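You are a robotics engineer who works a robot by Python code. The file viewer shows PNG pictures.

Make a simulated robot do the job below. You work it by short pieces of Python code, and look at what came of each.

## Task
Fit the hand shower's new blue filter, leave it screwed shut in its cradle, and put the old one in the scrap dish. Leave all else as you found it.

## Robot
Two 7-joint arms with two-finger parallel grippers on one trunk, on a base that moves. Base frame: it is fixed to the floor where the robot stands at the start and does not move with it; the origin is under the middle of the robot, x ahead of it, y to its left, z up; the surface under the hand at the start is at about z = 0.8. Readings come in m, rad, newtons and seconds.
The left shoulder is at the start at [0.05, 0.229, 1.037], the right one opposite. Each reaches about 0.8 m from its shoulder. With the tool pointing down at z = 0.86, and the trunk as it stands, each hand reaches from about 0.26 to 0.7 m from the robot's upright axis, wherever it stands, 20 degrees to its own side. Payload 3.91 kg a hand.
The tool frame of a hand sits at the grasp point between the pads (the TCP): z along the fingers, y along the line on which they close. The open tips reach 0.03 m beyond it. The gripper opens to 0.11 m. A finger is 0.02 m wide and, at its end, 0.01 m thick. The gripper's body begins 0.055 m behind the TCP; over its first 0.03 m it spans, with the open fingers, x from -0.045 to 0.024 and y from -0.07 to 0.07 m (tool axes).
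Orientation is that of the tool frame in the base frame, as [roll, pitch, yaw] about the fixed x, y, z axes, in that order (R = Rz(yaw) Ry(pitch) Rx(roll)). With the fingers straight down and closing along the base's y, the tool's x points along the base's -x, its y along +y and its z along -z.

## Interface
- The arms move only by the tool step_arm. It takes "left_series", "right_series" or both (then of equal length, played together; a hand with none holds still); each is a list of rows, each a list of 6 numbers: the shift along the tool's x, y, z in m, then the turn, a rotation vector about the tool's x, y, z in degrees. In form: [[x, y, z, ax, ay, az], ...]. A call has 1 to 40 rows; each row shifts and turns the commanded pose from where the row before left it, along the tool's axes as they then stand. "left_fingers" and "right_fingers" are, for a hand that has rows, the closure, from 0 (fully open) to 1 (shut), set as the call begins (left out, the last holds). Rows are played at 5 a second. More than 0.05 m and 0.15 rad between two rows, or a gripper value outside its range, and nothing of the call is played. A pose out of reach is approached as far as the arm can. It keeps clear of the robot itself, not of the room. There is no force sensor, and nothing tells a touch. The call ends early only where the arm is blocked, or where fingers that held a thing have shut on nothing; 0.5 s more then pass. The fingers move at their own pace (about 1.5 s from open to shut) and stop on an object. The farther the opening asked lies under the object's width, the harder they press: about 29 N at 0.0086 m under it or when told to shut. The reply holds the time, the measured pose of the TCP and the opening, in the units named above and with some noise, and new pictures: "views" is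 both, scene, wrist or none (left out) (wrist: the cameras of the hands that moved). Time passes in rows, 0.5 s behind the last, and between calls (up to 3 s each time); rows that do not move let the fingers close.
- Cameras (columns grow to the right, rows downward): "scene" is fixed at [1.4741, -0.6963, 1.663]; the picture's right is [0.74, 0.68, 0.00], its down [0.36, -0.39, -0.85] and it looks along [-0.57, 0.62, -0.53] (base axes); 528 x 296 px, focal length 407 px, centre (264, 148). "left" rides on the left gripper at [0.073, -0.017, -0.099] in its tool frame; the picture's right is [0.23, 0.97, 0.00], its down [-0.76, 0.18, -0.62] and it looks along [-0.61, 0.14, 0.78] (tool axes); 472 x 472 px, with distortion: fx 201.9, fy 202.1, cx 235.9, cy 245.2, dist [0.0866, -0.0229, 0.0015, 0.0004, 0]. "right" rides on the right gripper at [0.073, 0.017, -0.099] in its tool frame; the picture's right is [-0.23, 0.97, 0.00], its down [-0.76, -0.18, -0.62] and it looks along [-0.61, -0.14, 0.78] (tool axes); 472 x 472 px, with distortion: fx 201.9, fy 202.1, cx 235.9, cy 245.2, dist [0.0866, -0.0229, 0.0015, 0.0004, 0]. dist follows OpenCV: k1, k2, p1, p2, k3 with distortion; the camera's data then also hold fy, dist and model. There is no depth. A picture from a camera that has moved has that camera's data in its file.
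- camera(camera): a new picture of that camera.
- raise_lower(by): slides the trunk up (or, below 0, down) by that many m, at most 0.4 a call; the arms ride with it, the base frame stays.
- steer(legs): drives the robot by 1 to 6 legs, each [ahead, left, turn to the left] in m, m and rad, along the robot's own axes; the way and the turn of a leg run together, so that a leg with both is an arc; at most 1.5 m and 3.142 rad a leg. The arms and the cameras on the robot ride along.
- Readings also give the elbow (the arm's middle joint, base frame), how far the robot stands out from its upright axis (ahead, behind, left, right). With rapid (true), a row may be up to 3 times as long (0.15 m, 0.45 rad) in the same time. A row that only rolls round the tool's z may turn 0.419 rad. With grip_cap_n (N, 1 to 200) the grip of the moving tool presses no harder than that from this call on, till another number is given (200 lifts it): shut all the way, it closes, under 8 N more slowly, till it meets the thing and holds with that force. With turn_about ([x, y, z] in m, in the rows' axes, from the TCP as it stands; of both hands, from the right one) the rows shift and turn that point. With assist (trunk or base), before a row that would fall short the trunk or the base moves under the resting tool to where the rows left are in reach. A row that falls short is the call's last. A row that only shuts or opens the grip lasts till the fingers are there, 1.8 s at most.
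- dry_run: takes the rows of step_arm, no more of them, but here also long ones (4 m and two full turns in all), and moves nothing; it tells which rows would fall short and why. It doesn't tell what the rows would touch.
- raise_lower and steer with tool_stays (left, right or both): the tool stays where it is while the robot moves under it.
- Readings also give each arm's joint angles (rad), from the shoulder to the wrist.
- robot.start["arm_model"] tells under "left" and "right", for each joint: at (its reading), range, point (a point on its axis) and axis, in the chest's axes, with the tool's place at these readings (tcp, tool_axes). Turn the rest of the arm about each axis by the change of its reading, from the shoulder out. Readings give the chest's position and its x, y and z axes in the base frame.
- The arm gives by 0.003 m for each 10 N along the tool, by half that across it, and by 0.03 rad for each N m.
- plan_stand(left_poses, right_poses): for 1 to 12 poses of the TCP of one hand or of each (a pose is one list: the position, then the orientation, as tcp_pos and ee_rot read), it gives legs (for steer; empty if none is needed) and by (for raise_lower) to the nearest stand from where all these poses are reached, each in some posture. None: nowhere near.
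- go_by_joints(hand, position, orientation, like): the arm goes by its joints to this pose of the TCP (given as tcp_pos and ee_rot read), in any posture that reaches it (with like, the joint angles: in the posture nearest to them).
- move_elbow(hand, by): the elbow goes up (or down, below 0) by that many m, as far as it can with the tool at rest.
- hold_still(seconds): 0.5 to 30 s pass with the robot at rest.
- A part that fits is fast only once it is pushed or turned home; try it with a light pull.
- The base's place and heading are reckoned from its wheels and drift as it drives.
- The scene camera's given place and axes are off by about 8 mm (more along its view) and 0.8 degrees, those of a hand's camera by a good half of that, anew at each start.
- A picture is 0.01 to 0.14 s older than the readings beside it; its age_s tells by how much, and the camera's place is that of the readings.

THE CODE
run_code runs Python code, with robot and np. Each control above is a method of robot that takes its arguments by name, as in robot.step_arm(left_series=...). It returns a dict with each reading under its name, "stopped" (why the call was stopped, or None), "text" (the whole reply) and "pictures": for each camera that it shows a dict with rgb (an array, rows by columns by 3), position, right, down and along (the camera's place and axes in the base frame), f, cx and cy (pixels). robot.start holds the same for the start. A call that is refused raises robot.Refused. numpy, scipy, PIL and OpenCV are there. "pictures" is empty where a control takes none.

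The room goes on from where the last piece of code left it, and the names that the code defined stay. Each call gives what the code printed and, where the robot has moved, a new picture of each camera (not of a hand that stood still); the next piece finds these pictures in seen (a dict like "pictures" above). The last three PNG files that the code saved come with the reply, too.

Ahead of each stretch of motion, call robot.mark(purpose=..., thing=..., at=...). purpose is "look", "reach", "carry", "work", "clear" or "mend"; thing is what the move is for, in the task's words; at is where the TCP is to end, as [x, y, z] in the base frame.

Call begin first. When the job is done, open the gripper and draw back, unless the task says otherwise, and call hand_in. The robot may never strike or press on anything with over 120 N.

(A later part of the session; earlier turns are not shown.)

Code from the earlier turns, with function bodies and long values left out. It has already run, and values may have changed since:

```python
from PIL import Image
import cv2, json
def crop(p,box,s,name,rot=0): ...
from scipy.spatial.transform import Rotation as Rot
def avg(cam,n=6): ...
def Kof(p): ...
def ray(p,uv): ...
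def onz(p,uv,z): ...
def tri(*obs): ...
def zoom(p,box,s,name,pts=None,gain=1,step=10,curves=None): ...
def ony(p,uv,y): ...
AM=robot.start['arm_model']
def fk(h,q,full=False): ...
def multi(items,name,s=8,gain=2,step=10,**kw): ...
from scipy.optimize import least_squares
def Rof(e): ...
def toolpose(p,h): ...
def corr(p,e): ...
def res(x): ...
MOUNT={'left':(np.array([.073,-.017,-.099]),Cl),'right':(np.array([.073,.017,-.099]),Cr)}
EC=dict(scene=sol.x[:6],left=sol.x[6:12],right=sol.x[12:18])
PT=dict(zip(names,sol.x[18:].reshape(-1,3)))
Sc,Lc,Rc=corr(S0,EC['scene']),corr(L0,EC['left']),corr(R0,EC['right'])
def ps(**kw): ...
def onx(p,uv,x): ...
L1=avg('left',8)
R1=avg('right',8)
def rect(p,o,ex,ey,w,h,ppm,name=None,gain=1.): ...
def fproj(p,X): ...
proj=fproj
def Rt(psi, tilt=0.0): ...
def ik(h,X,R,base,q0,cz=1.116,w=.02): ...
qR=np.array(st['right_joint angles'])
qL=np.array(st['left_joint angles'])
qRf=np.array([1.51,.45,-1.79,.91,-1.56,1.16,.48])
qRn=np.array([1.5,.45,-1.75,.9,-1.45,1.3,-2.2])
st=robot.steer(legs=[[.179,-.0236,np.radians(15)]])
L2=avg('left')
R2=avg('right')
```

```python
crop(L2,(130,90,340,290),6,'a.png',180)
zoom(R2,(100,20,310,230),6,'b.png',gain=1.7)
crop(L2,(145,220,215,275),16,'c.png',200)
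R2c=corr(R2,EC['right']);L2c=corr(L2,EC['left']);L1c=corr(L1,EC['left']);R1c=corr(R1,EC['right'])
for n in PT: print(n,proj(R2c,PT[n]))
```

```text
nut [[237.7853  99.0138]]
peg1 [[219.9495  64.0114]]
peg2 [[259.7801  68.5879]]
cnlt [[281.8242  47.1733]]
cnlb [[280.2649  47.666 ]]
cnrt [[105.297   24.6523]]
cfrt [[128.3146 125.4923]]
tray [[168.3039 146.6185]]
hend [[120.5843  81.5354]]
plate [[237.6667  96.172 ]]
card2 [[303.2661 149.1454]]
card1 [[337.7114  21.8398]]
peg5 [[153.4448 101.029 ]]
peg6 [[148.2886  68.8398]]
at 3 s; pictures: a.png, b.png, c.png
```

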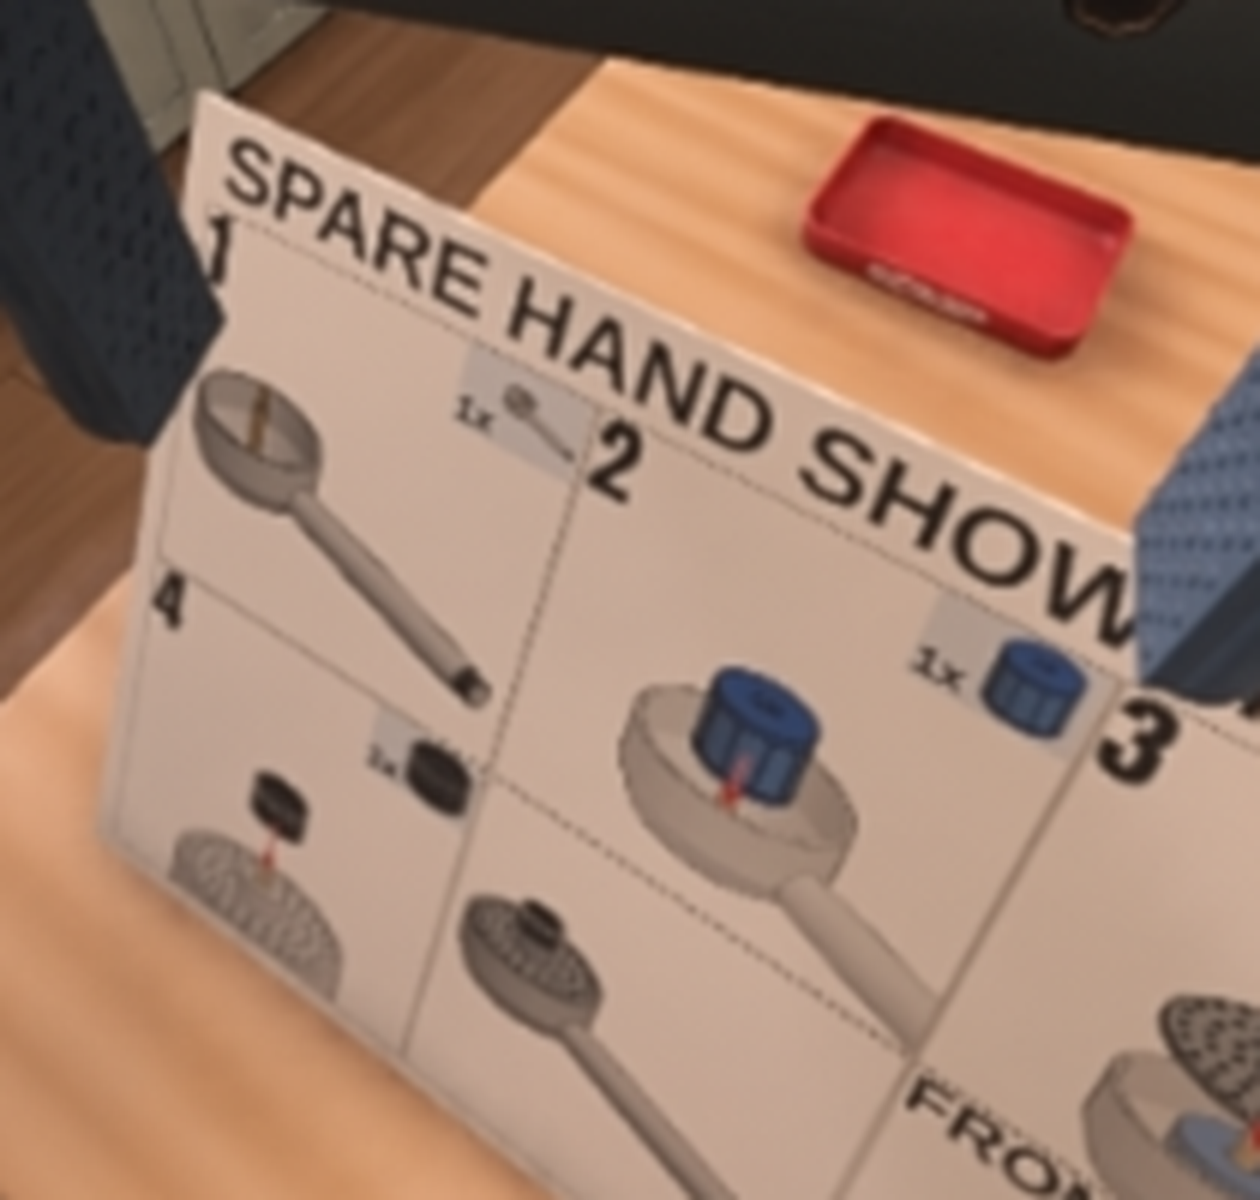

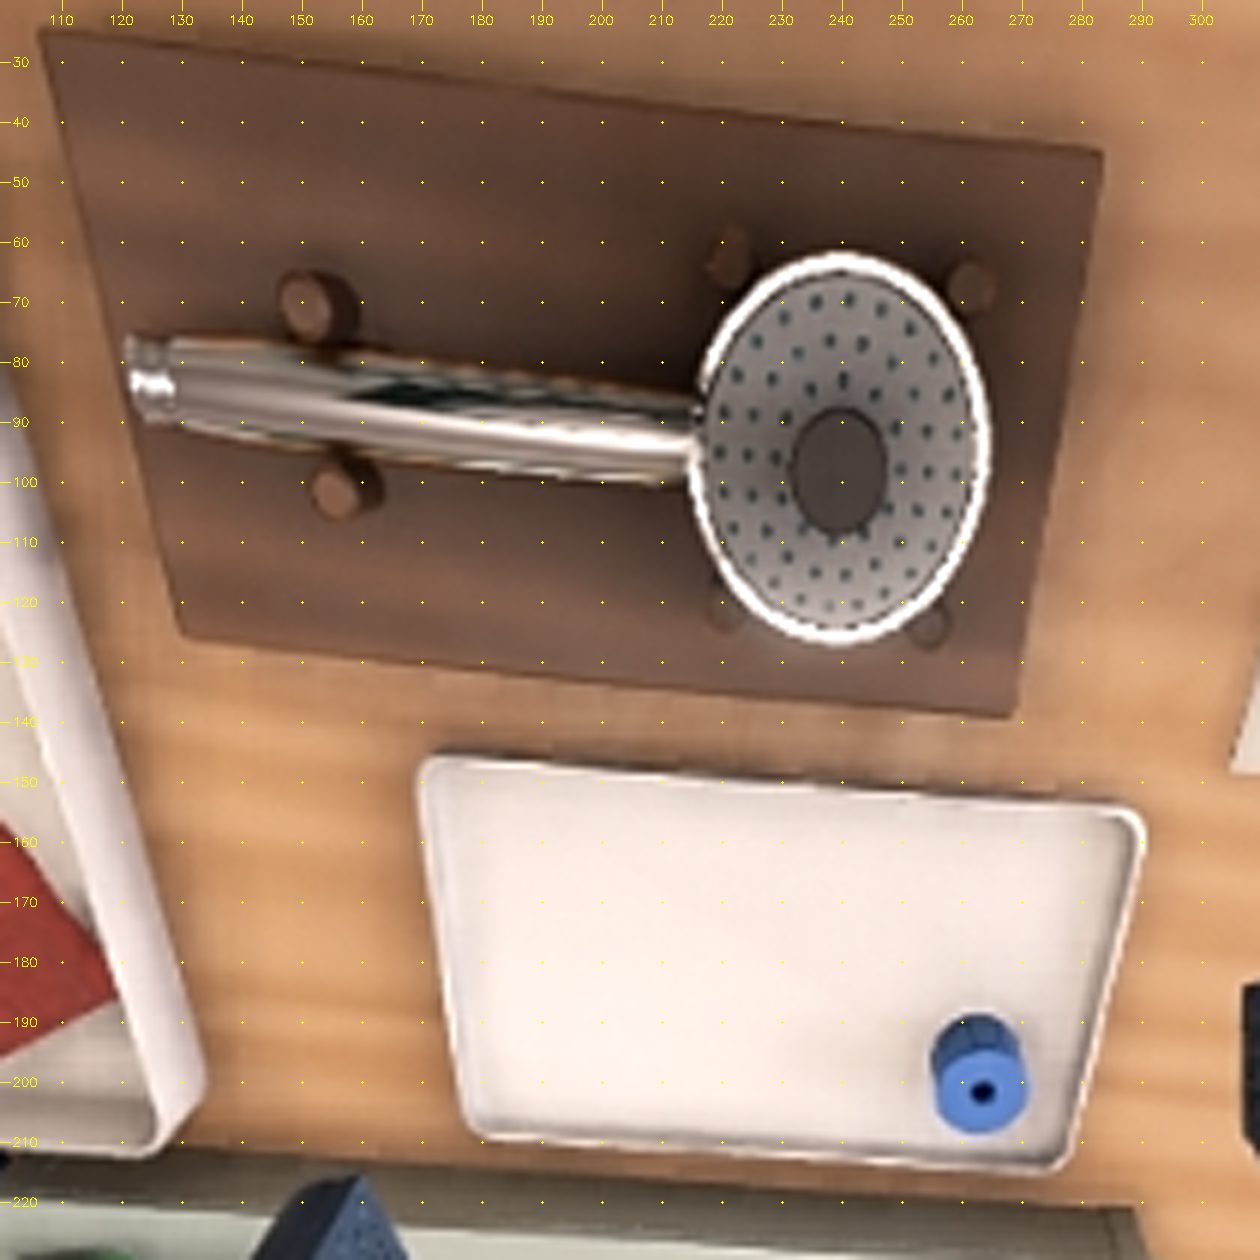

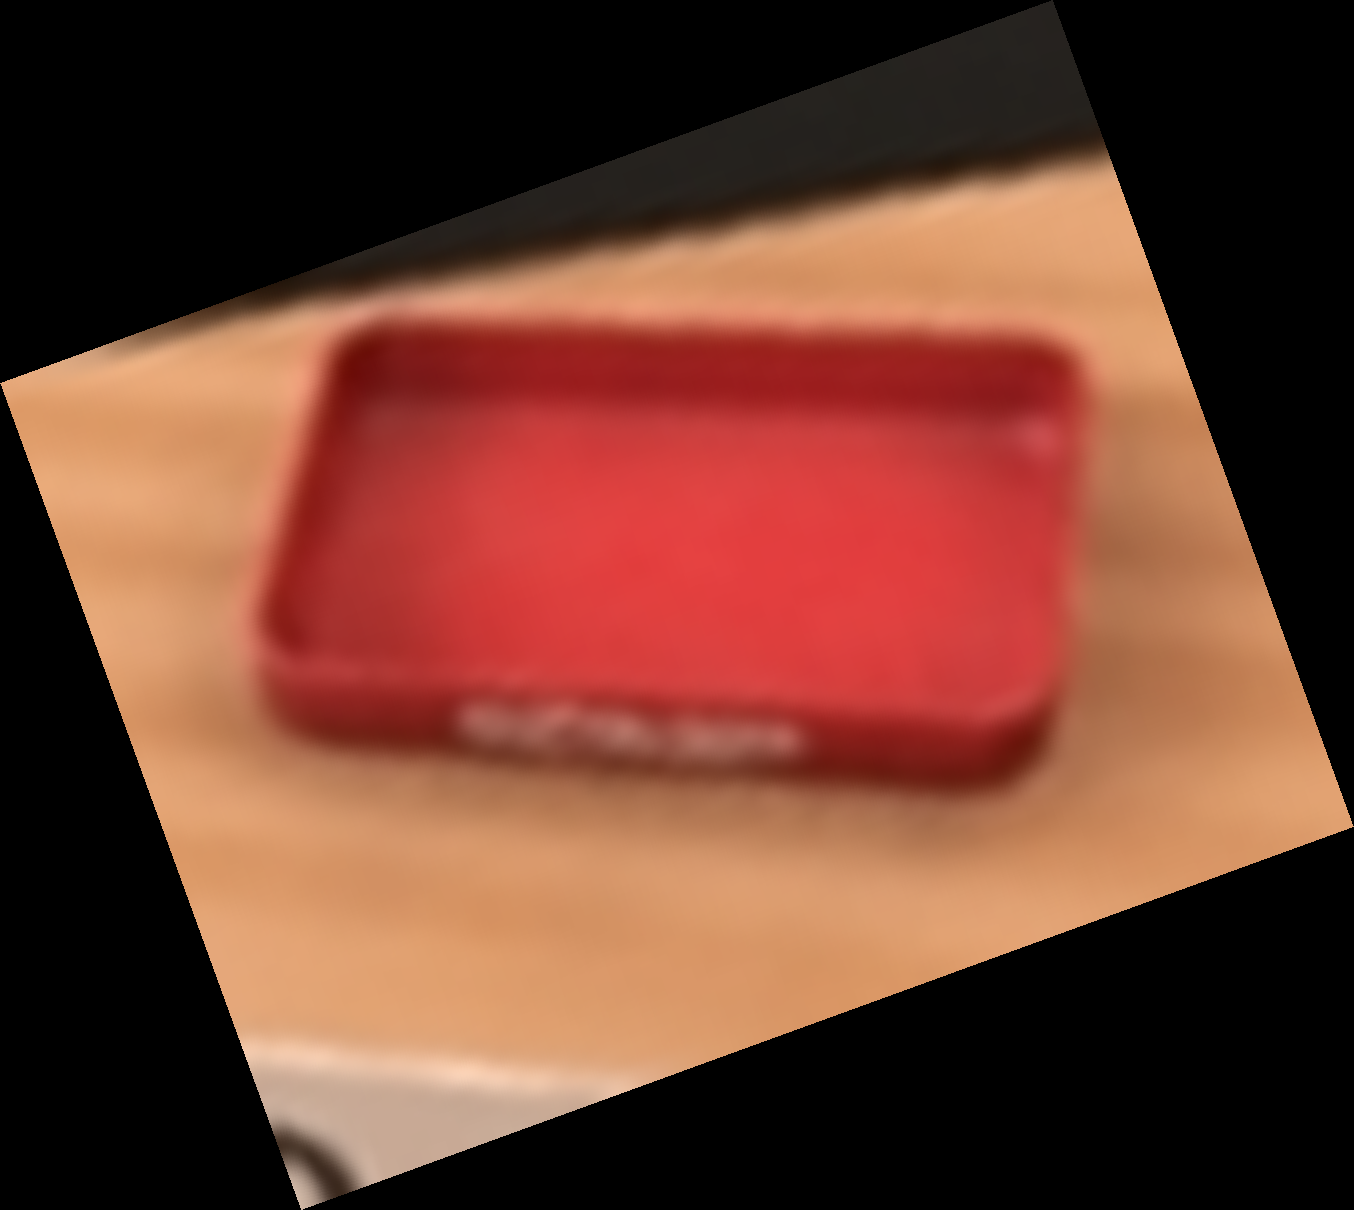

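```python
from scipy.interpolate import PchipInterpolator
print('card corner',tri((R2c,(373,169)),(Sc,(262.5,124)),(R1c,(456.5,253.7))))
print('nut',tri((R2c,(239.6,98.5)),(Sc,(216.7,182.5)),(Lc,(61.3,191.5))),onz(R2c,(239.6,98.5),.9))
print('filter',tri((R2c,(263.3,201.5)),(Sc,(282.5,217.2))),onz(R2c,(263.3,201.5),.838))
def par(X,R):
    e=Rot.from_matrix(R@Rot.from_euler('x',180,degrees=True).as_matrix().T).as_euler('ZYX',degrees=True)
    return np.r_[X,e]   # x y z psi tilt roll
def Rp(p): return (Rot.from_euler('ZYX',p[3:6],degrees=True)*Rot.from_euler('x',180,degrees=True)).as_matrix()
def meas(r,h): return par(np.array(r[h+'_tcp_pos']),Rof(r[h+'_ee_rot']))
def wrap(p,ref):
    p=np.array(p,float);p[3]=ref+(p[3]-ref+180)%360-180;return p
def fkw(r,h):
    X,R=fk(h,r[h+'_joint angles']);A=np.array(r['chest axes']).T;return par(A@X+r['chest position'],A@R)
CMD={}
for h,p in (('left',L2),('right',R2)):
    a=[wrap(x,195) for x in (meas(st,h),par(*toolpose(p,h)),fkw(st,h))];print(h,*a,sep='\n');CMD[h]=np.mean(a[:2],0);CMD[h][4:]=0
def path(h,wps,v=.035,w=8.,n=None,ease=True):
    W=[CMD[h]]+[np.r_[x,np.zeros(6-len(x))] for x in wps];W=np.array(W,float)
    d=np.maximum(np.linalg.norm(np.diff(W[:,:3],axis=0),axis=1)/v,np.linalg.norm(np.diff(W[:,3:],axis=0),axis=1)/w)+1e-6
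    s=np.r_[0,np.cumsum(d)];f=PchipInterpolator(s,W,axis=0)
    ss=np.linspace(0,s[-1],600);Q=f(ss)
    dd=np.maximum(np.linalg.norm(np.diff(Q[:,:3],axis=0),axis=1)/v,np.linalg.norm(np.diff(Q[:,3:],axis=0),axis=1)/w)+1e-9
    L=np.r_[0,np.cumsum(dd)]
    def prof(n):
        k=np.arange(n);return np.minimum(1,np.minimum(k+1,n-k)/3.) if ease else np.ones(n)
    if n is None:
        n=1
        while prof(n).sum()<L[-1]: n+=1
    u=np.cumsum(prof(n));u=u/u[-1]*L[-1]
    return f(np.interp(u,L,ss))
def rows_of(h,Q):
    rows=[];p=CMD[h]
    for q in Q:
        R=Rp(p);rows.append([float(x) for x in np.round(np.r_[R.T@(q[:3]-p[:3]),Rot.from_matrix(R.T@Rp(q)).as_rotvec(degrees=True)],7)]);p=q
    return rows
LOG=[]
def play(Q,open_={},**kw):
    global st
    args=dict(kw)
    for h in Q: args[h+'_series']=rows_of(h,Q[h])
    for h in open_: args[h+'_fingers']=float(np.clip(1-open_[h]/.11,0,1))
    st=robot.step_arm(**args)
    for h in Q:
        CMD[h]=np.array(Q[h][-1]);m=wrap(meas(st,h),CMD[h][3]);LOG.append((h,CMD[h].copy(),m,wrap(fkw(st,h),CMD[h][3])))
        print(h,'rows',len(Q[h]),'cmd',CMD[h],'\n   meas-cmd',m-CMD[h],'grip',st[h+'_grip_width'],'\n   q',st[h+'_joint angles'],'elbow',st[h+'_elbow'])
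    print('stopped',st['stopped'],'t',st['clock'],'chest',st['chest position'])
    if st['stopped']: raise RuntimeError(st['text'])
    return st
def dry(Q): print(robot.dry_run(**{h+'_series':rows_of(h,Q[h]) for h in Q})['text'])
N=np.array([.654,-.040])
Q=path('right',[[*N,1.03,105],[*N,.975,15],[*N,.945,-75],[*N,.918,-75]],w=20);print(len(Q));dry({'right':Q})
```

```text
card corner (array([0.7071, 0.1143, 1.0665]), [0.002, 0.0005, 0.0017])
nut (array([ 0.6545, -0.04  ,  0.9016]), [0.0016, 0.0011, 0.001]) [ 0.6545 -0.0384  0.9   ]
filter (array([0.8639, 0.0336, 0.835 ]), [0.0003, 0.0003]) [0.8626 0.0334 0.838 ]
left
[  0.6139   0.3407   1.2089 195.3319  -0.1146   0.034 ]
[  0.6143   0.3411   1.2087 195.2165   0.0555  -0.1334]
[  0.6137   0.3391   1.2092 195.2824  -0.0174  -0.0429]
right
[  0.7064  -0.0455   1.2067 195.2173   0.0573   0.0233]
[  0.7057  -0.0458   1.2046 195.2243   0.0106   0.0313]
[  0.7054  -0.0475   1.2059 195.2297   0.0007   0.0254]
18
every row is in reach
at 3 s; pictures: scene
```

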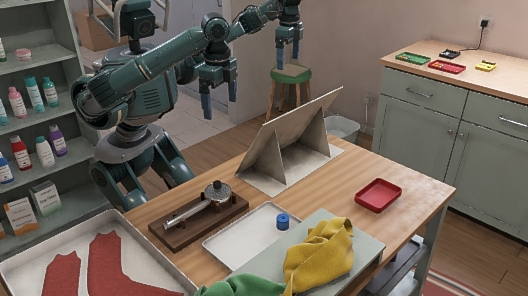

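```python
V={}
def snap(name,h='right',n=5):
    p=avg(h,n);p['cmd']=CMD[h].copy() if h in CMD else None;p['h']=h
    if h in CMD: p['meas']=meas(st,h);p['fk']=fkw(st,h);p['grip']=st[h+'_grip_width']
    V[name]=p;return p
robot.mark(purpose='reach',thing='hand shower nut',at=[.654,-.040,.918])
def go(h,wps,open_=None,v=.035,w=8.,n=None,ease=True,**kw):
    return play({h:path(h,wps,v,w,n,ease)},{} if open_ is None else {h:open_},**kw)
try:
    go('right',[[*N,1.04,100]],w=18,open_=.08);WF=18
except robot.Refused as e:
    print(e);WF=8.4;go('right',[[*N,1.04,100]],w=WF,open_=.08)
snap('a1')
go('right',[[*N,.985,10]],w=WF);snap('a2')
go('right',[[*N,.95,-75]],w=WF,open_=.048);snap('a3')
zoom(V['a1'],(80,0,400,290),4,'a.png',gain=1.6,step=20)
zoom(V['a2'],(80,0,400,290),4,'b.png',gain=1.6,step=20)
zoom(V['a3'],(80,0,400,290),4,'c.png',gain=1.6,step=20)
```

```text
row 2 steps farther than a row can; nothing moved
right rows 14 cmd [  0.654  -0.04    1.04  100.      0.      0.   ] 
   meas-cmd [ 0.0008 -0.0004  0.0006 -0.0189  0.0573  0.1485] grip 0.08 
   q [2.182, 0.649, -2.012, 1.756, -1.108, 1.454, -0.506] elbow [0.5392, -0.3164, 1.2554]
stopped None t 6.5 chest [0.1771, -0.0002, 1.1165]
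right rows 13 cmd [ 0.654 -0.04   0.985 10.     0.     0.   ] 
   meas-cmd [-0.0003 -0.0007  0.0004  0.0841  0.1719  0.1485] grip 0.08 
   q [2.197, 0.606, -2.199, 1.81, -1.108, 1.25, 1.056] elbow [0.5418, -0.3041, 1.2598]
stopped None t 9.4 chest [0.1771, -0.0003, 1.1162]
right rows 13 cmd [  0.654  -0.04    0.95  -75.      0.      0.   ] 
   meas-cmd [ 0.0015  0.0002 -0.0007 -0.1721  0.0573  0.0913] grip 0.0478 
   q [2.133, 0.6, -2.227, 1.826, -1.176, 1.178, 2.571] elbow [0.5518, -0.298, 1.2483]
stopped None t 12.3 chest [0.1771, -0.0003, 1.1167]
at 12 s; pictures: scene, right, a.png, b.png, c.png
```

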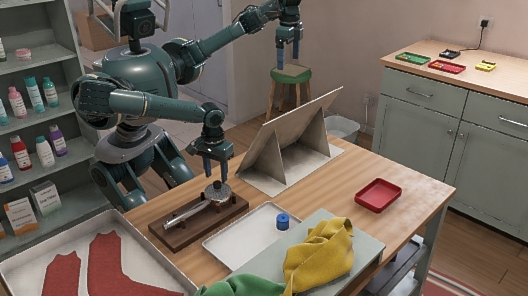

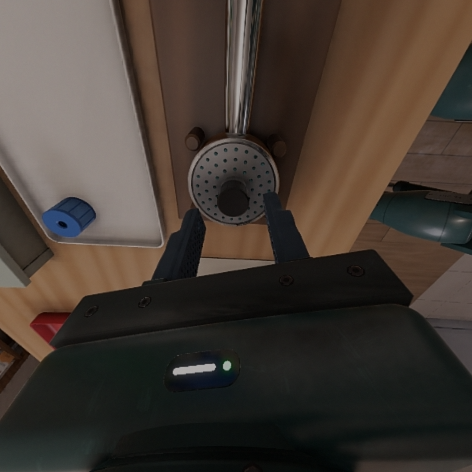

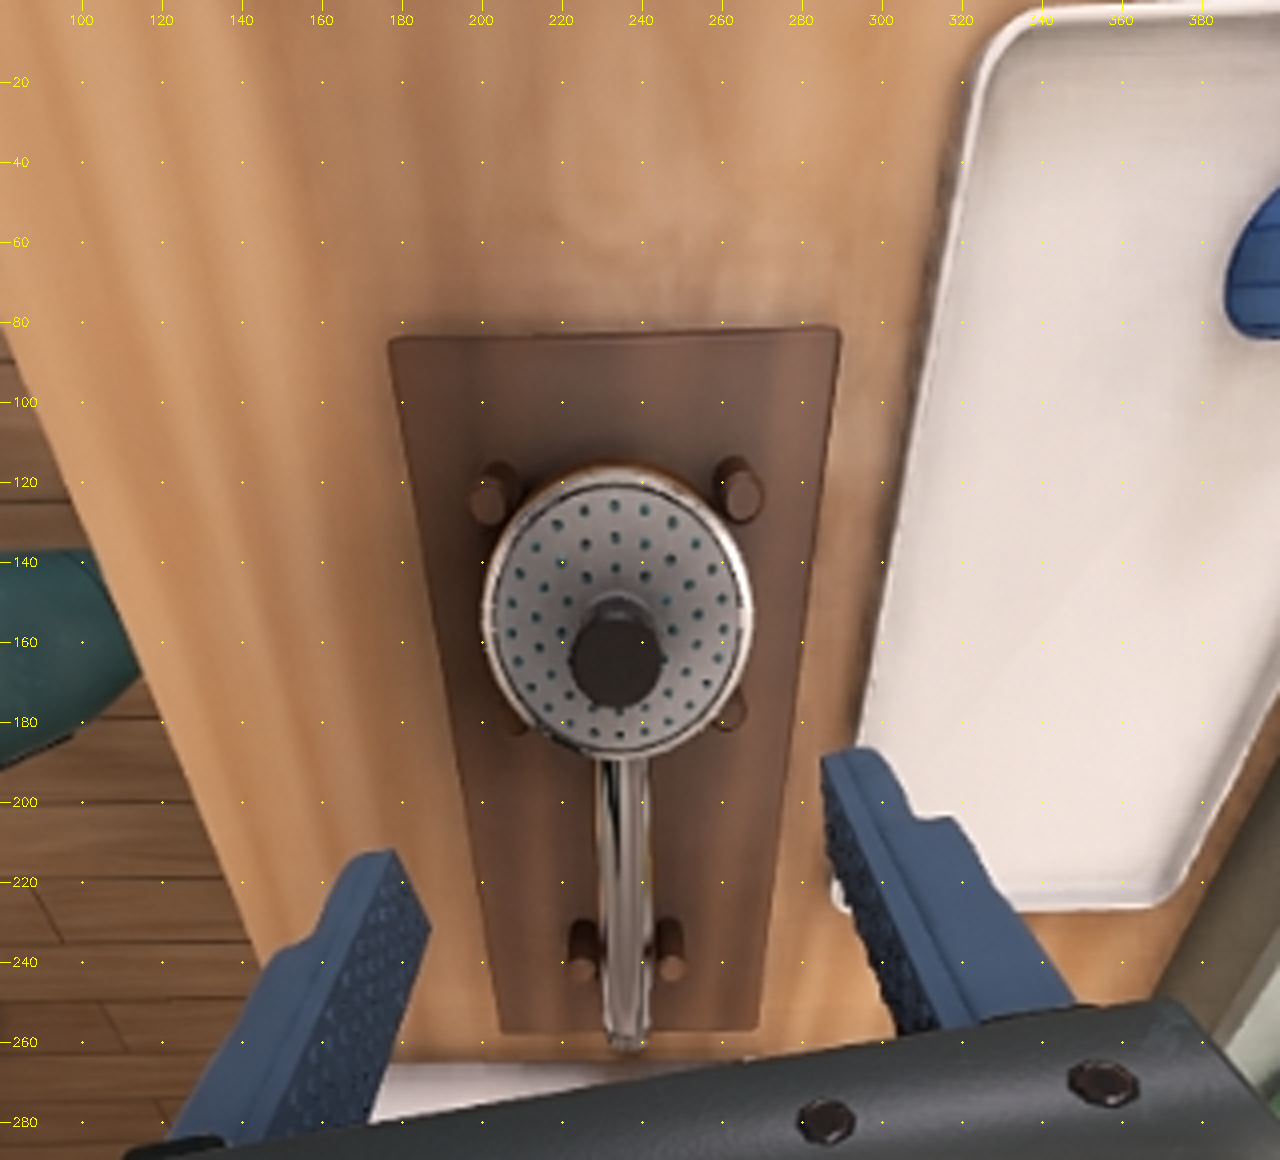

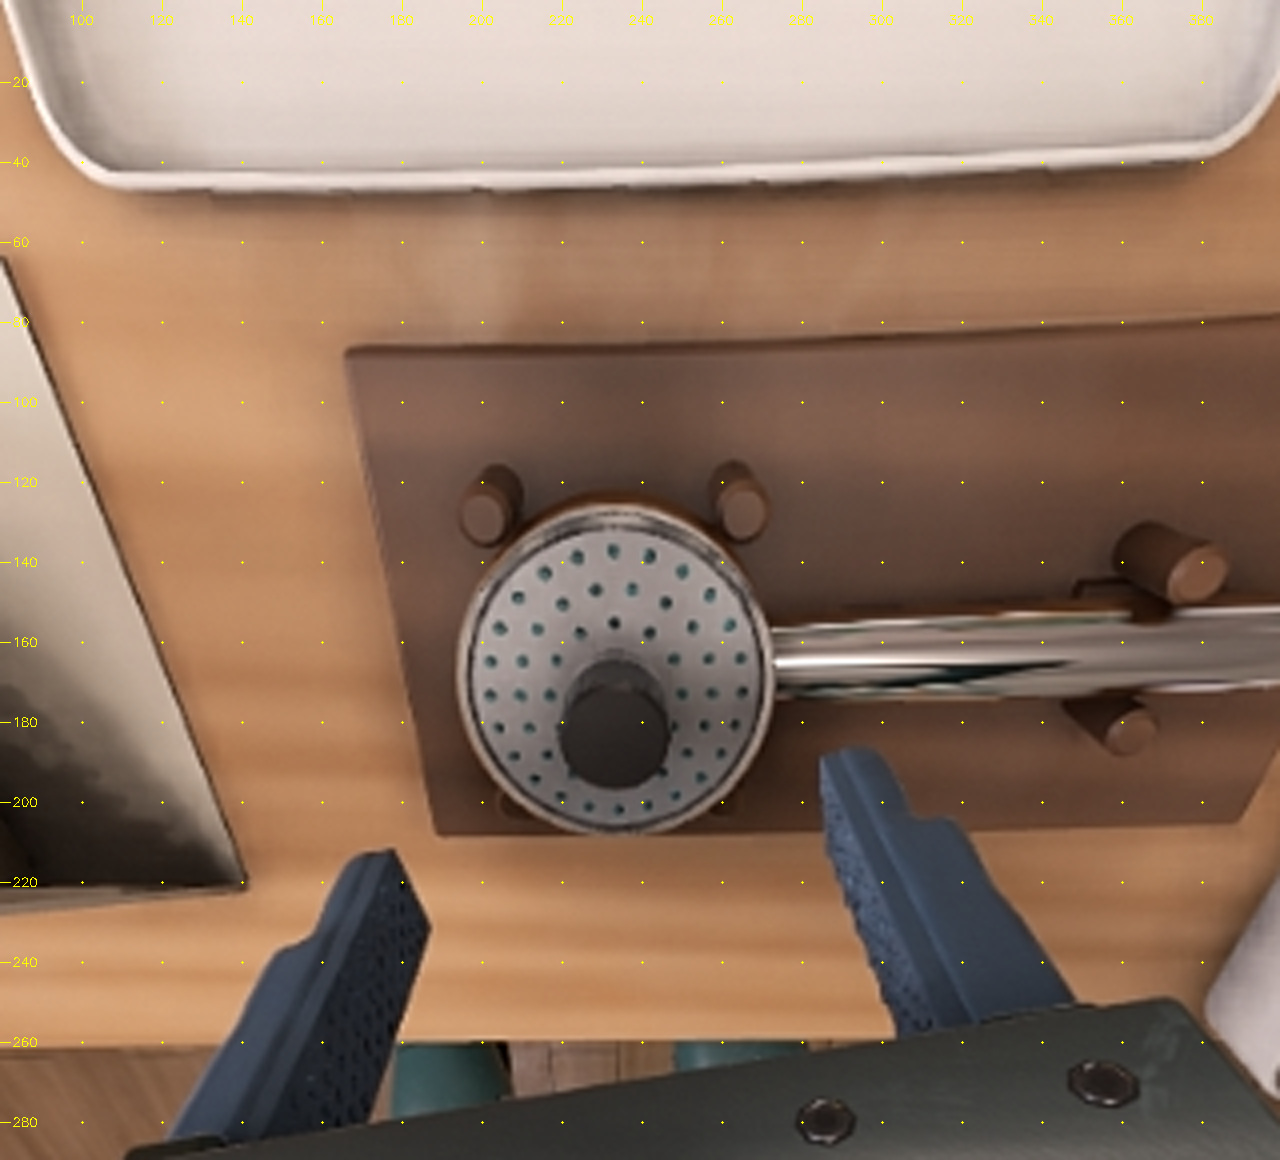

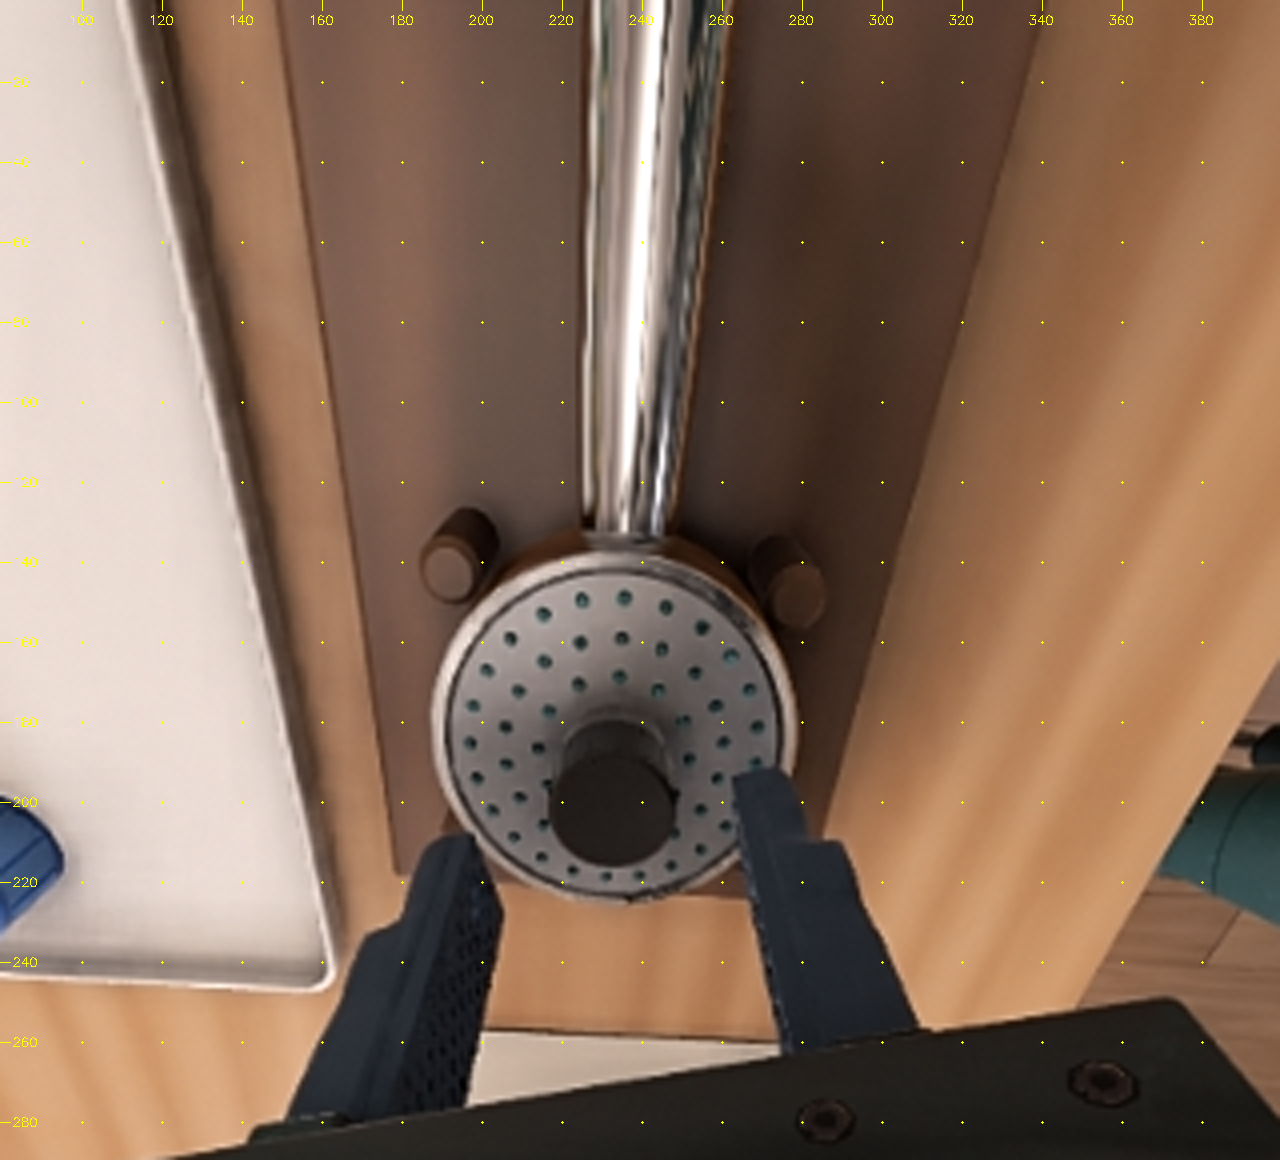

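```python
from scipy import ndimage as ndi
def camat(p,pose=None,e=None):
    h=p['h'];pose=p['cmd'] if pose is None else pose
    R=Rp(pose);c,C=MOUNT[h];q=dict(p);q['position']=pose[:3]+R@c;q['right'],q['down'],q['along']=(R@C).T
    return corr(q,EC[h] if e is None else e)
def best(p):
    ref=p['cmd'][3];a=[wrap(x,ref) for x in (p['meas'],p['fk'],par(*toolpose(p,p['h'])))]
    return np.mean(a,0)
R2.update(h='right',cmd=np.array([.706,-.046,1.2057,195.22,0,0]),meas=np.array([.7064,-.0455,1.2067,195.2173,.0573,.0233]),fk=np.array([.7054,-.0475,1.2059,195.2297,0,.0254]),grip=.11);V['a0']=R2
for k in V: p=V[k];print(k,best(p)-p['cmd'],'cam',wrap(par(*toolpose(p,'right')),p['cmd'][3])-p['cmd'],'fk',wrap(p['fk'],p['cmd'][3])-p['cmd'])
def dots(c,cen,z,r0=.015,r1=.0365,thr=.13,s1=.8,s2=2.5):
    g=np.asarray(c['rgb'],float)[...,0];a=ndi.gaussian_filter(g,s1);bg=ndi.grey_closing(a,size=(7,7));d=(bg-a)/(bg+5)
    pk=(d==ndi.maximum_filter(d,5))&(d>thr);out=[]
    for v,u in zip(*np.nonzero(pk)):
        if min(u,v)<5 or max(u,v)>466: continue
        X=onz(c,(float(u),float(v)),z);r=np.linalg.norm(X[:2]-cen)
        if not r0<r<r1: continue
        ring=np.r_[a[v-4,u-2:u+3],a[v+4,u-2:u+3],a[v-2:v+3,u-4],a[v-2:v+3,u+4]]
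        if ring.min()<.72*np.median(ring) or a[v,u]>.9*ring.min(): continue
        w=np.clip(d[v-3:v+4,u-3:u+4]-.35*d[v,u],0,None);vv,uu=np.mgrid[v-3:v+4,u-3:u+4]
        out.append(((w*uu).sum()/w.sum(),(w*vv).sum()/w.sum()))
    return np.array(out)
DT={}
for k in V:
    c=camat(V[k],best(V[k]));DT[k]=dots(c,N,.873);print(k,len(DT[k]))
ims=[]
for k,box in (('a0',(190,50,290,150)),('a1',(185,105,285,205)),('a2',(185,115,285,215)),('a3',(185,130,285,230))):
    zoom(V[k],box,6,'_t.jpg',pts=DT[k],gain=2);ims.append(np.array(Image.open('_t.jpg')))
Image.fromarray(np.vstack([np.hstack(ims[:2]),np.hstack(ims[2:])])).save('a.png')
multi([(V['a2'],(165,195,205,245)),(V['a2'],(270,175,310,225)),(V['a3'],(180,195,220,245)),(V['a3'],(250,180,290,230))],'b.png',s=9,gain=2.2)
zoom(V['a3'],(200,160,270,230),14,'c.png',gain=3)
```

```text
a1 [ 0.0009 -0.0006  0.0002 -0.0733  0.1096  0.1179] cam [ 0.0019  0.0008 -0.0003 -0.0616  0.1258  0.0849] fk [ 0.0001 -0.0021  0.0004 -0.1394  0.1458  0.1204]
a2 [-0.0003 -0.0003  0.0005  0.0804  0.1827  0.1726] cam [0.0006 0.0014 0.0005 0.1467 0.1403 0.1701] fk [-0.001  -0.0017  0.0004  0.0104  0.236   0.1992]
a3 [ 0.0009 -0.0004 -0.     -0.1578  0.0997  0.086 ] cam [ 0.0012  0.0003 -0.0001 -0.1746  0.083   0.0817] fk [ 0.0001 -0.0018  0.0007 -0.1268  0.1588  0.0852]
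a0 [-0.0002 -0.0003  0.      0.0038  0.0226  0.0267] cam [-0.0003  0.0002 -0.0011  0.0043  0.0106  0.0313] fk [-0.0006 -0.0015  0.0002  0.0097  0.      0.0254]
a1 33
a2 34
a3 33
a0 13
at 12 s; pictures: a.png, b.png, c.png
```

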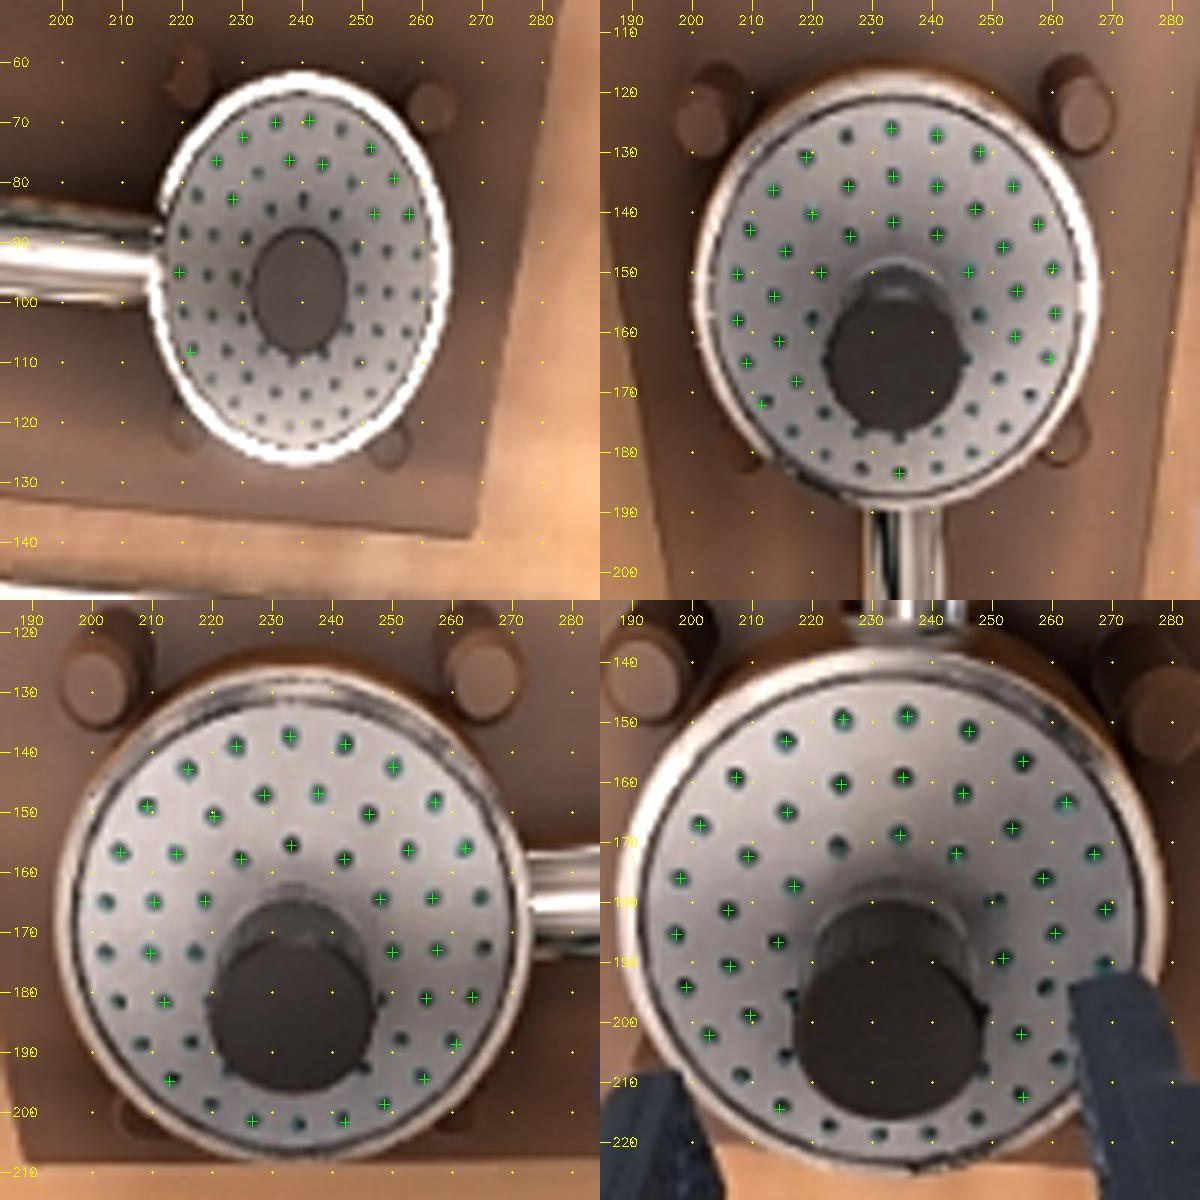

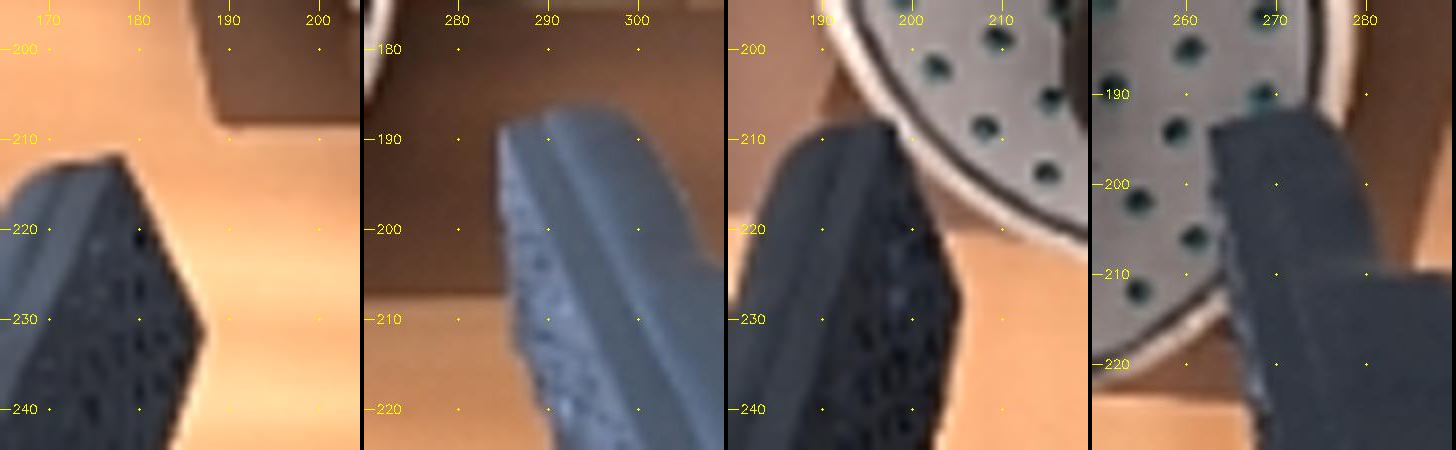

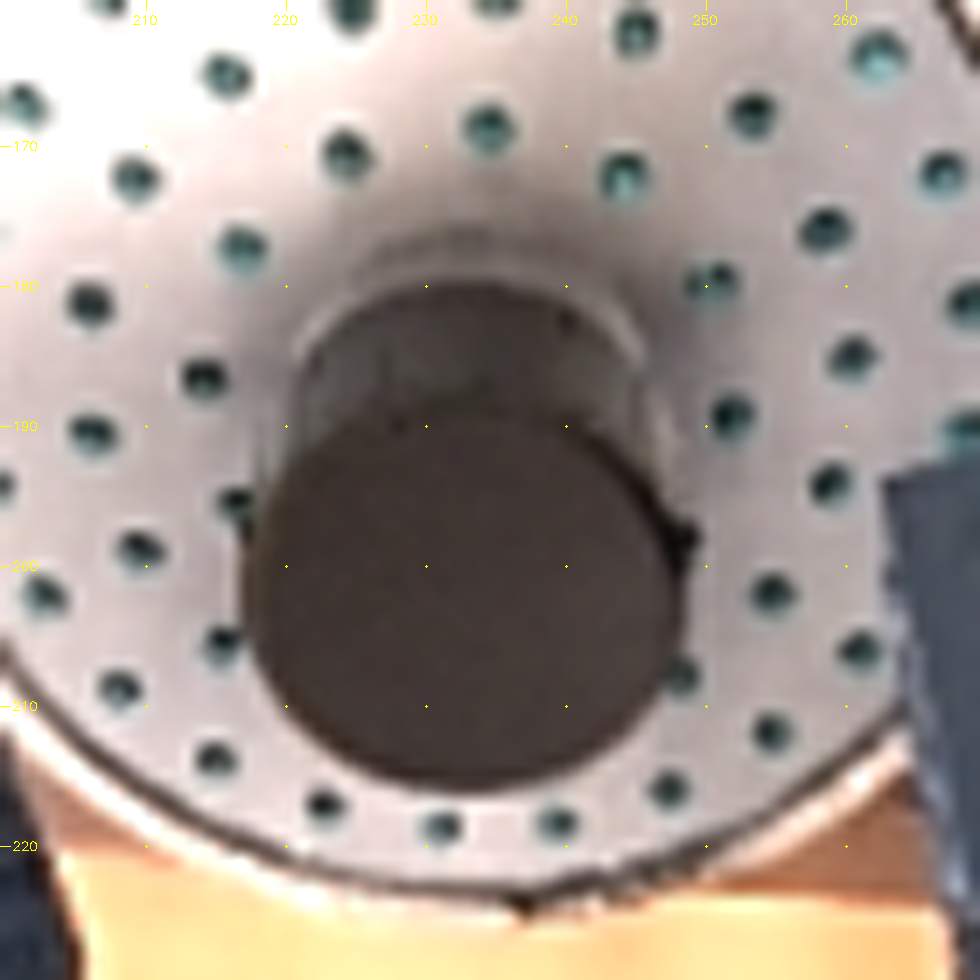

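```python
FKB={'right':np.array([-.0009,-.0018,.0004,0,.02,0]),'left':np.array([0,-.0013,0,0,0,0])}
def best(p):
    ref=p['cmd'][3];a=[wrap(x,ref) for x in (p['meas'],p['fk']-FKB[p['h']],par(*toolpose(p,p['h'])))]
    return np.mean(a,0)
c=camat(V['a3'],best(V['a3']));X=np.array([onz(c,uv,.873) for uv in DT['a3']]);d=X[:,:2]-N
rr=np.linalg.norm(d,axis=1);an=np.arctan2(d[:,1],d[:,0]);print(np.sort(rr))
NN=[12,18,24];ring=np.digitize(rr,[.0225,.0295])
ph=[np.angle(np.exp(1j*n*an[ring==i]).sum())/n for i,n in enumerate(NN)];rad=[rr[ring==i].mean() for i in range(3)];print(ph,rad)
def pattern(pl,rad,ph):
    P=np.vstack([np.c_[r*np.cos(f+np.arange(n)*2*np.pi/n),r*np.sin(f+np.arange(n)*2*np.pi/n),np.zeros(n)] for r,f,n in zip(rad,ph,NN)])
    return Rot.from_euler('ZYX',[0,pl[4],pl[3]]).apply(Rot.from_euler('z',pl[5] if len(pl)>5 else 0).apply(P))+pl[:3]
pl0=np.r_[N,.873,0,0];P0=pattern(pl0,rad,ph);keys=['a0','a1','a2','a3'];IDX={}
for k in keys:
    uv=proj(camat(V[k],best(V[k])),P0);dd=np.linalg.norm(DT[k][:,None]-uv[None],axis=2);IDX[k]=dd.argmin(1);print(k,dd.min(1).max(),(DT[k]-uv[IDX[k]]).mean(0))
ob={'cnl':dict(a0=(283.6,44.7),a1=(176.6,84.6),a2=(188.6,208.3)),
'cfl':dict(a0=(269,139.3),a1=(289.8,81.6),a2=(165.3,86.6),a3=(178,218)),
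'cnr':dict(a0=(106.3,24.7),a1=(204.7,257.3),a2=(389.3,205)),
'cfr':dict(a0=(130,125.7),a1=(269,257)),
'p1':dict(a0=(220.8,63),a3=(279,149.3)),
'p2':dict(a0=(261.5,67.3),a1=(201.7,125.3)),
'p3':dict(a0=(254.5,124.3),a1=(265.5,124),a2=(200.5,129.5)),
'p4':dict(a2=(265.3,128.2),a3=(191.7,142.8)),
'p5':dict(a0=(155.3,101.8),a1=(247.7,241.3),a2=(378.8,142)),
'p6':dict(a0=(150.3,70.8),a1=(225,241.5),a2=(362.5,182.5))}
on=list(ob);X0=np.array([tri(*[(camat(V[k],best(V[k])),uv) for k,uv in ob[n].items()])[0] for n in on])
tipobs=[((1,-1),.11,(159.7,215.3)),((-1,-1),.11,(170.3,235.7)),((1,1),.11,(306.6,183.3)),((-1,1),.11,(306.9,208)),((1,-1),.08,(178,211.5)),((-1,-1),.08,(187.5,231.5)),((1,1),.08,(284.3,188.7)),((1,-1),.048,(197.8,207.3)),((-1,-1),.048,(205.7,227.3)),((1,1),.048,(262.5,193.7))]
B={k:best(V[k]) for k in keys}
def res2(x):
    e=x[:6];pl=x[6:11];rad=x[11:14];ph=x[14:17];tp=x[17:21];dp=x[21:45].reshape(4,6);X=x[45:].reshape(-1,3);P=pattern(pl,rad,ph);r=[]
    for k,d in zip(keys,dp):
        c=camat(V[k],B[k]+d,e);r+=list(((proj(c,P[IDX[k]])-DT[k])/.3).ravel())
        for n,Xi in zip(on,X):
            if k in ob[n]: r+=list((proj(c,Xi)[0]-ob[n][k])/.4)
        r+=list(d/np.array([.0004,.0004,.0004,.04,.04,.04]))
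    c=camat(V['a3'],np.zeros(6),e);R=Rp(np.zeros(6))
    for (sx,sy),g,uv in tipobs: r+=list((proj(c,R@np.array([sx*(.01+tp[0])+tp[3],sy*(g/2+tp[1]),.03+tp[2]]))[0]-uv)/.4)
    r+=list(tp/np.array([.001,.0005,.003,.0005]));r+=list(e/np.array([.005,.005,.008,.007,.007,.007]))
    return np.array(r)
s2=least_squares(res2,np.r_[EC['right'],pl0,rad,ph,np.zeros(28),X0.ravel()],loss='soft_l1',x_scale='jac')
x=s2.x;sd=np.sqrt(np.diag(np.linalg.inv(s2.jac.T@s2.jac)))
print(s2.cost,len(s2.fun));print('e',x[:6],sd[:6]);print('plate',x[6:11],sd[6:11],x[11:17]);print('tips',x[17:21],sd[17:21]);print(x[21:45].reshape(4,6))
FIX=dict(zip(on,x[45:].reshape(-1,3)));print(FIX)
EC['right']=x[:6].copy();PL=x[6:11].copy();RAD=x[11:14].copy();PH=x[14:17].copy();TP=x[17:21].copy()
for k,d in zip(keys,x[21:45].reshape(4,6)): V[k]['pose']=B[k]+d;print(k,V[k]['pose']-V[k]['cmd'])
def circ(c,r,n=60): a=np.linspace(0,2*np.pi,n,endpoint=False);return np.array(c)+r*np.c_[np.cos(a),np.sin(a),0*a]
def cam(k): p=V[k];return camat(p,p.get('pose',best(p)))
ims=[]
for k,box in (('a1',(208,135,258,185)),('a2',(208,152,258,202)),('a3',(208,170,258,220))):
    c=cam(k);zoom(V[k],box,10,'_t.jpg',gain=3,curves=[proj(c,circ([*PL[:2],z],.013,30)) for z in (.901,.885)]);ims.append(np.array(Image.open('_t.jpg')))
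Image.fromarray(np.hstack(ims)).save('a.png')
```

```text
[0.0165 0.0166 0.0167 0.0182 0.0188 0.0243 0.0243 0.0244 0.0245 0.0247
 0.0251 0.0253 0.0255 0.0261 0.0266 0.027  0.0271 0.0321 0.0323 0.0323
 0.0323 0.0323 0.0326 0.033  0.0333 0.0337 0.0341 0.0344 0.0344 0.0347
 0.0349 0.035  0.0359]
[np.float64(-0.00850501234422569), np.float64(0.1512339772605464), np.float64(-0.02828017085506274)] [np.float64(0.017365885558072502), np.float64(0.025409553595568252), np.float64(0.03358635534088161)]
a0 1.368176945015738 [0.9698 0.2883]
a1 2.3507966893336674 [ 1.24   -0.9766]
a2 1.1813116091461346 [ 0.0914 -0.2618]
a3 2.3785596918467546 [-1.0206  0.9349]
47.08493279760261 334
e [ 0.0031  0.0022 -0.0085 -0.0062 -0.0017 -0.0013] [0.0004 0.002  0.0026 0.0024 0.0025 0.002 ]
plate [ 0.6548 -0.0394  0.8721  0.0017  0.0098] [0.0003 0.0003 0.0033 0.0073 0.0054] [ 0.0179  0.0259  0.034  -0.0409  0.1344 -0.0405]
tips [-0.0004  0.0007  0.0011  0.0002] [0.0002 0.0003 0.0031 0.0005]
[[ 0.0001  0.0003 -0.0001 -0.0068  0.0074 -0.0083]
 [-0.0001 -0.0003  0.0001 -0.0064  0.0119  0.0074]
 [ 0.0005  0.0002 -0.      0.0001 -0.0176  0.0122]
 [-0.0004 -0.0002  0.      0.0112 -0.0008 -0.0109]]
{'cnl': array([0.5882, 0.0326, 0.8214]), 'cfl': array([0.727 , 0.0274, 0.821 ]), 'cnr': array([ 0.5782, -0.2547,  0.8237]), 'cfr': array([ 0.7159, -0.2614,  0.8219]), 'p1': array([ 0.6145, -0.0709,  0.8598]), 'p2': array([ 0.6173, -0.0047,  0.8589]), 'p3': array([ 0.6948, -0.0082,  0.8593]), 'p4': array([ 0.6922, -0.0733,  0.8584]), 'p5': array([ 0.6702, -0.1905,  0.8542]), 'p6': array([ 0.629 , -0.1878,  0.8566])}
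a0 [ 0.0002  0.0006 -0.0002 -0.0031  0.0234  0.0183]
a1 [ 0.0011 -0.0003  0.0002 -0.0797  0.1148  0.1254]
a2 [0.0005 0.0005 0.0003 0.0805 0.1584 0.1848]
a3 [ 0.0009 -0.0001 -0.0001 -0.1466  0.0922  0.0752]
at 12 s; pictures: a.png
```

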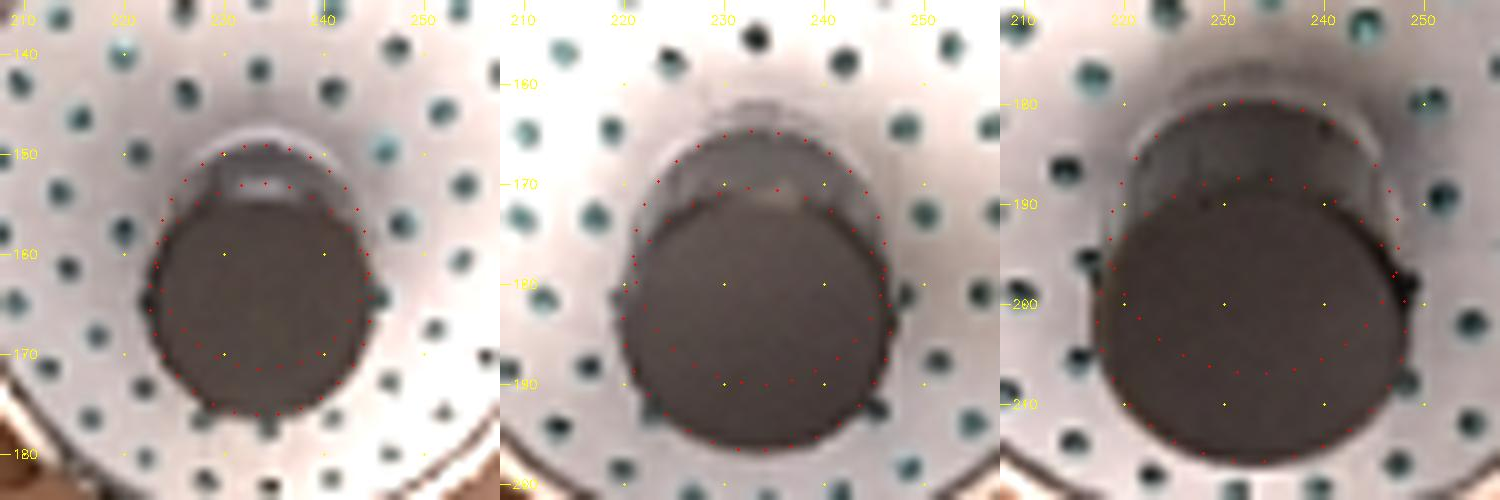

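```python
N=np.array([.654,-.0394])
robot.mark(purpose='reach',thing='hand shower nut',at=[*N,.92])
go('right',[[*N,.920,-75]],v=.012)
def grip(h,o,**kw): return play({h:np.array([CMD[h]])},{h:o},**kw)
grip('right',0.);snap('g0')
robot.mark(purpose='work',thing='hand shower nut',at=[*N,.92])
go('right',[[*N,.920,-15]],w=8);snap('g1')
def top(k,z,cen=None,half=.06,ppm=5000,gain=2,pts=None,curves=None,half2=None):
    # view from above, base x up, base y to the left
    c=cam(k) if isinstance(k,str) else k;cen=PL[:2] if cen is None else cen;h2=half2 or half
    im=rect(c,[cen[0]+half,cen[1]+h2,z],[0,-1,0],[-1,0,0],2*h2,2*half,ppm,gain=gain).copy()
    T=lambda X:(int(round((cen[1]+h2-X[1])*ppm)),int(round((cen[0]+half-X[0])*ppm)))
    cv2.drawMarker(im,T(cen),(255,255,0),cv2.MARKER_CROSS,14,1)
    for X in (pts if pts is not None else []): cv2.drawMarker(im,T(X),(0,255,0),cv2.MARKER_CROSS,8,1)
    for cv in curves or []:
        for X in cv: cv2.circle(im,T(X),1,(255,0,0),-1)
    return im
P=pattern(PL,RAD,PH)
Image.fromarray(np.vstack([top(k,.872,cen=[.654,-.09],half2=.14,pts=P) for k in ('g0','g1')])).save('a.png')
multi([(V['g0'],(180,150,290,270)),(V['g1'],(180,150,290,270))],'b.png',s=6,gain=2.5)
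```

```text
right rows 5 cmd [  0.654   -0.0394   0.92   -75.       0.       0.    ] 
   meas-cmd [ 0.0016  0.0002 -0.0012  0.0571  0.0573  0.0913] grip 0.0478 
   q [2.077, 0.588, -2.253, 1.827, -1.229, 1.121, 2.59] elbow [0.5612, -0.2965, 1.2372]
stopped None t 13.6 chest [0.1771, -0.0003, 1.1167]
right rows 1 cmd [  0.654   -0.0394   0.92   -75.       0.       0.    ] 
   meas-cmd [ 0.0008 -0.001  -0.0005  0.0571  0.0573  0.0913] grip 0.0256 
   q [2.075, 0.586, -2.251, 1.827, -1.229, 1.121, 2.592] elbow [0.5579, -0.296, 1.2328]
stopped None t 14.4 chest [0.1771, -0.0003, 1.1167]
right rows 10 cmd [  0.654   -0.0394   0.92   -15.       0.       0.    ] 
   meas-cmd [ 0.0004 -0.0012 -0.0004 -0.1834  0.1146  0.1485] grip 0.0256 
   q [2.002, 0.632, -2.15, 1.829, -1.295, 1.194, 1.574] elbow [0.5643, -0.3062, 1.2158]
stopped None t 16.7 chest [0.177, -0.0003, 1.1167]
at 17 s; pictures: scene, right, a.png, b.png
```

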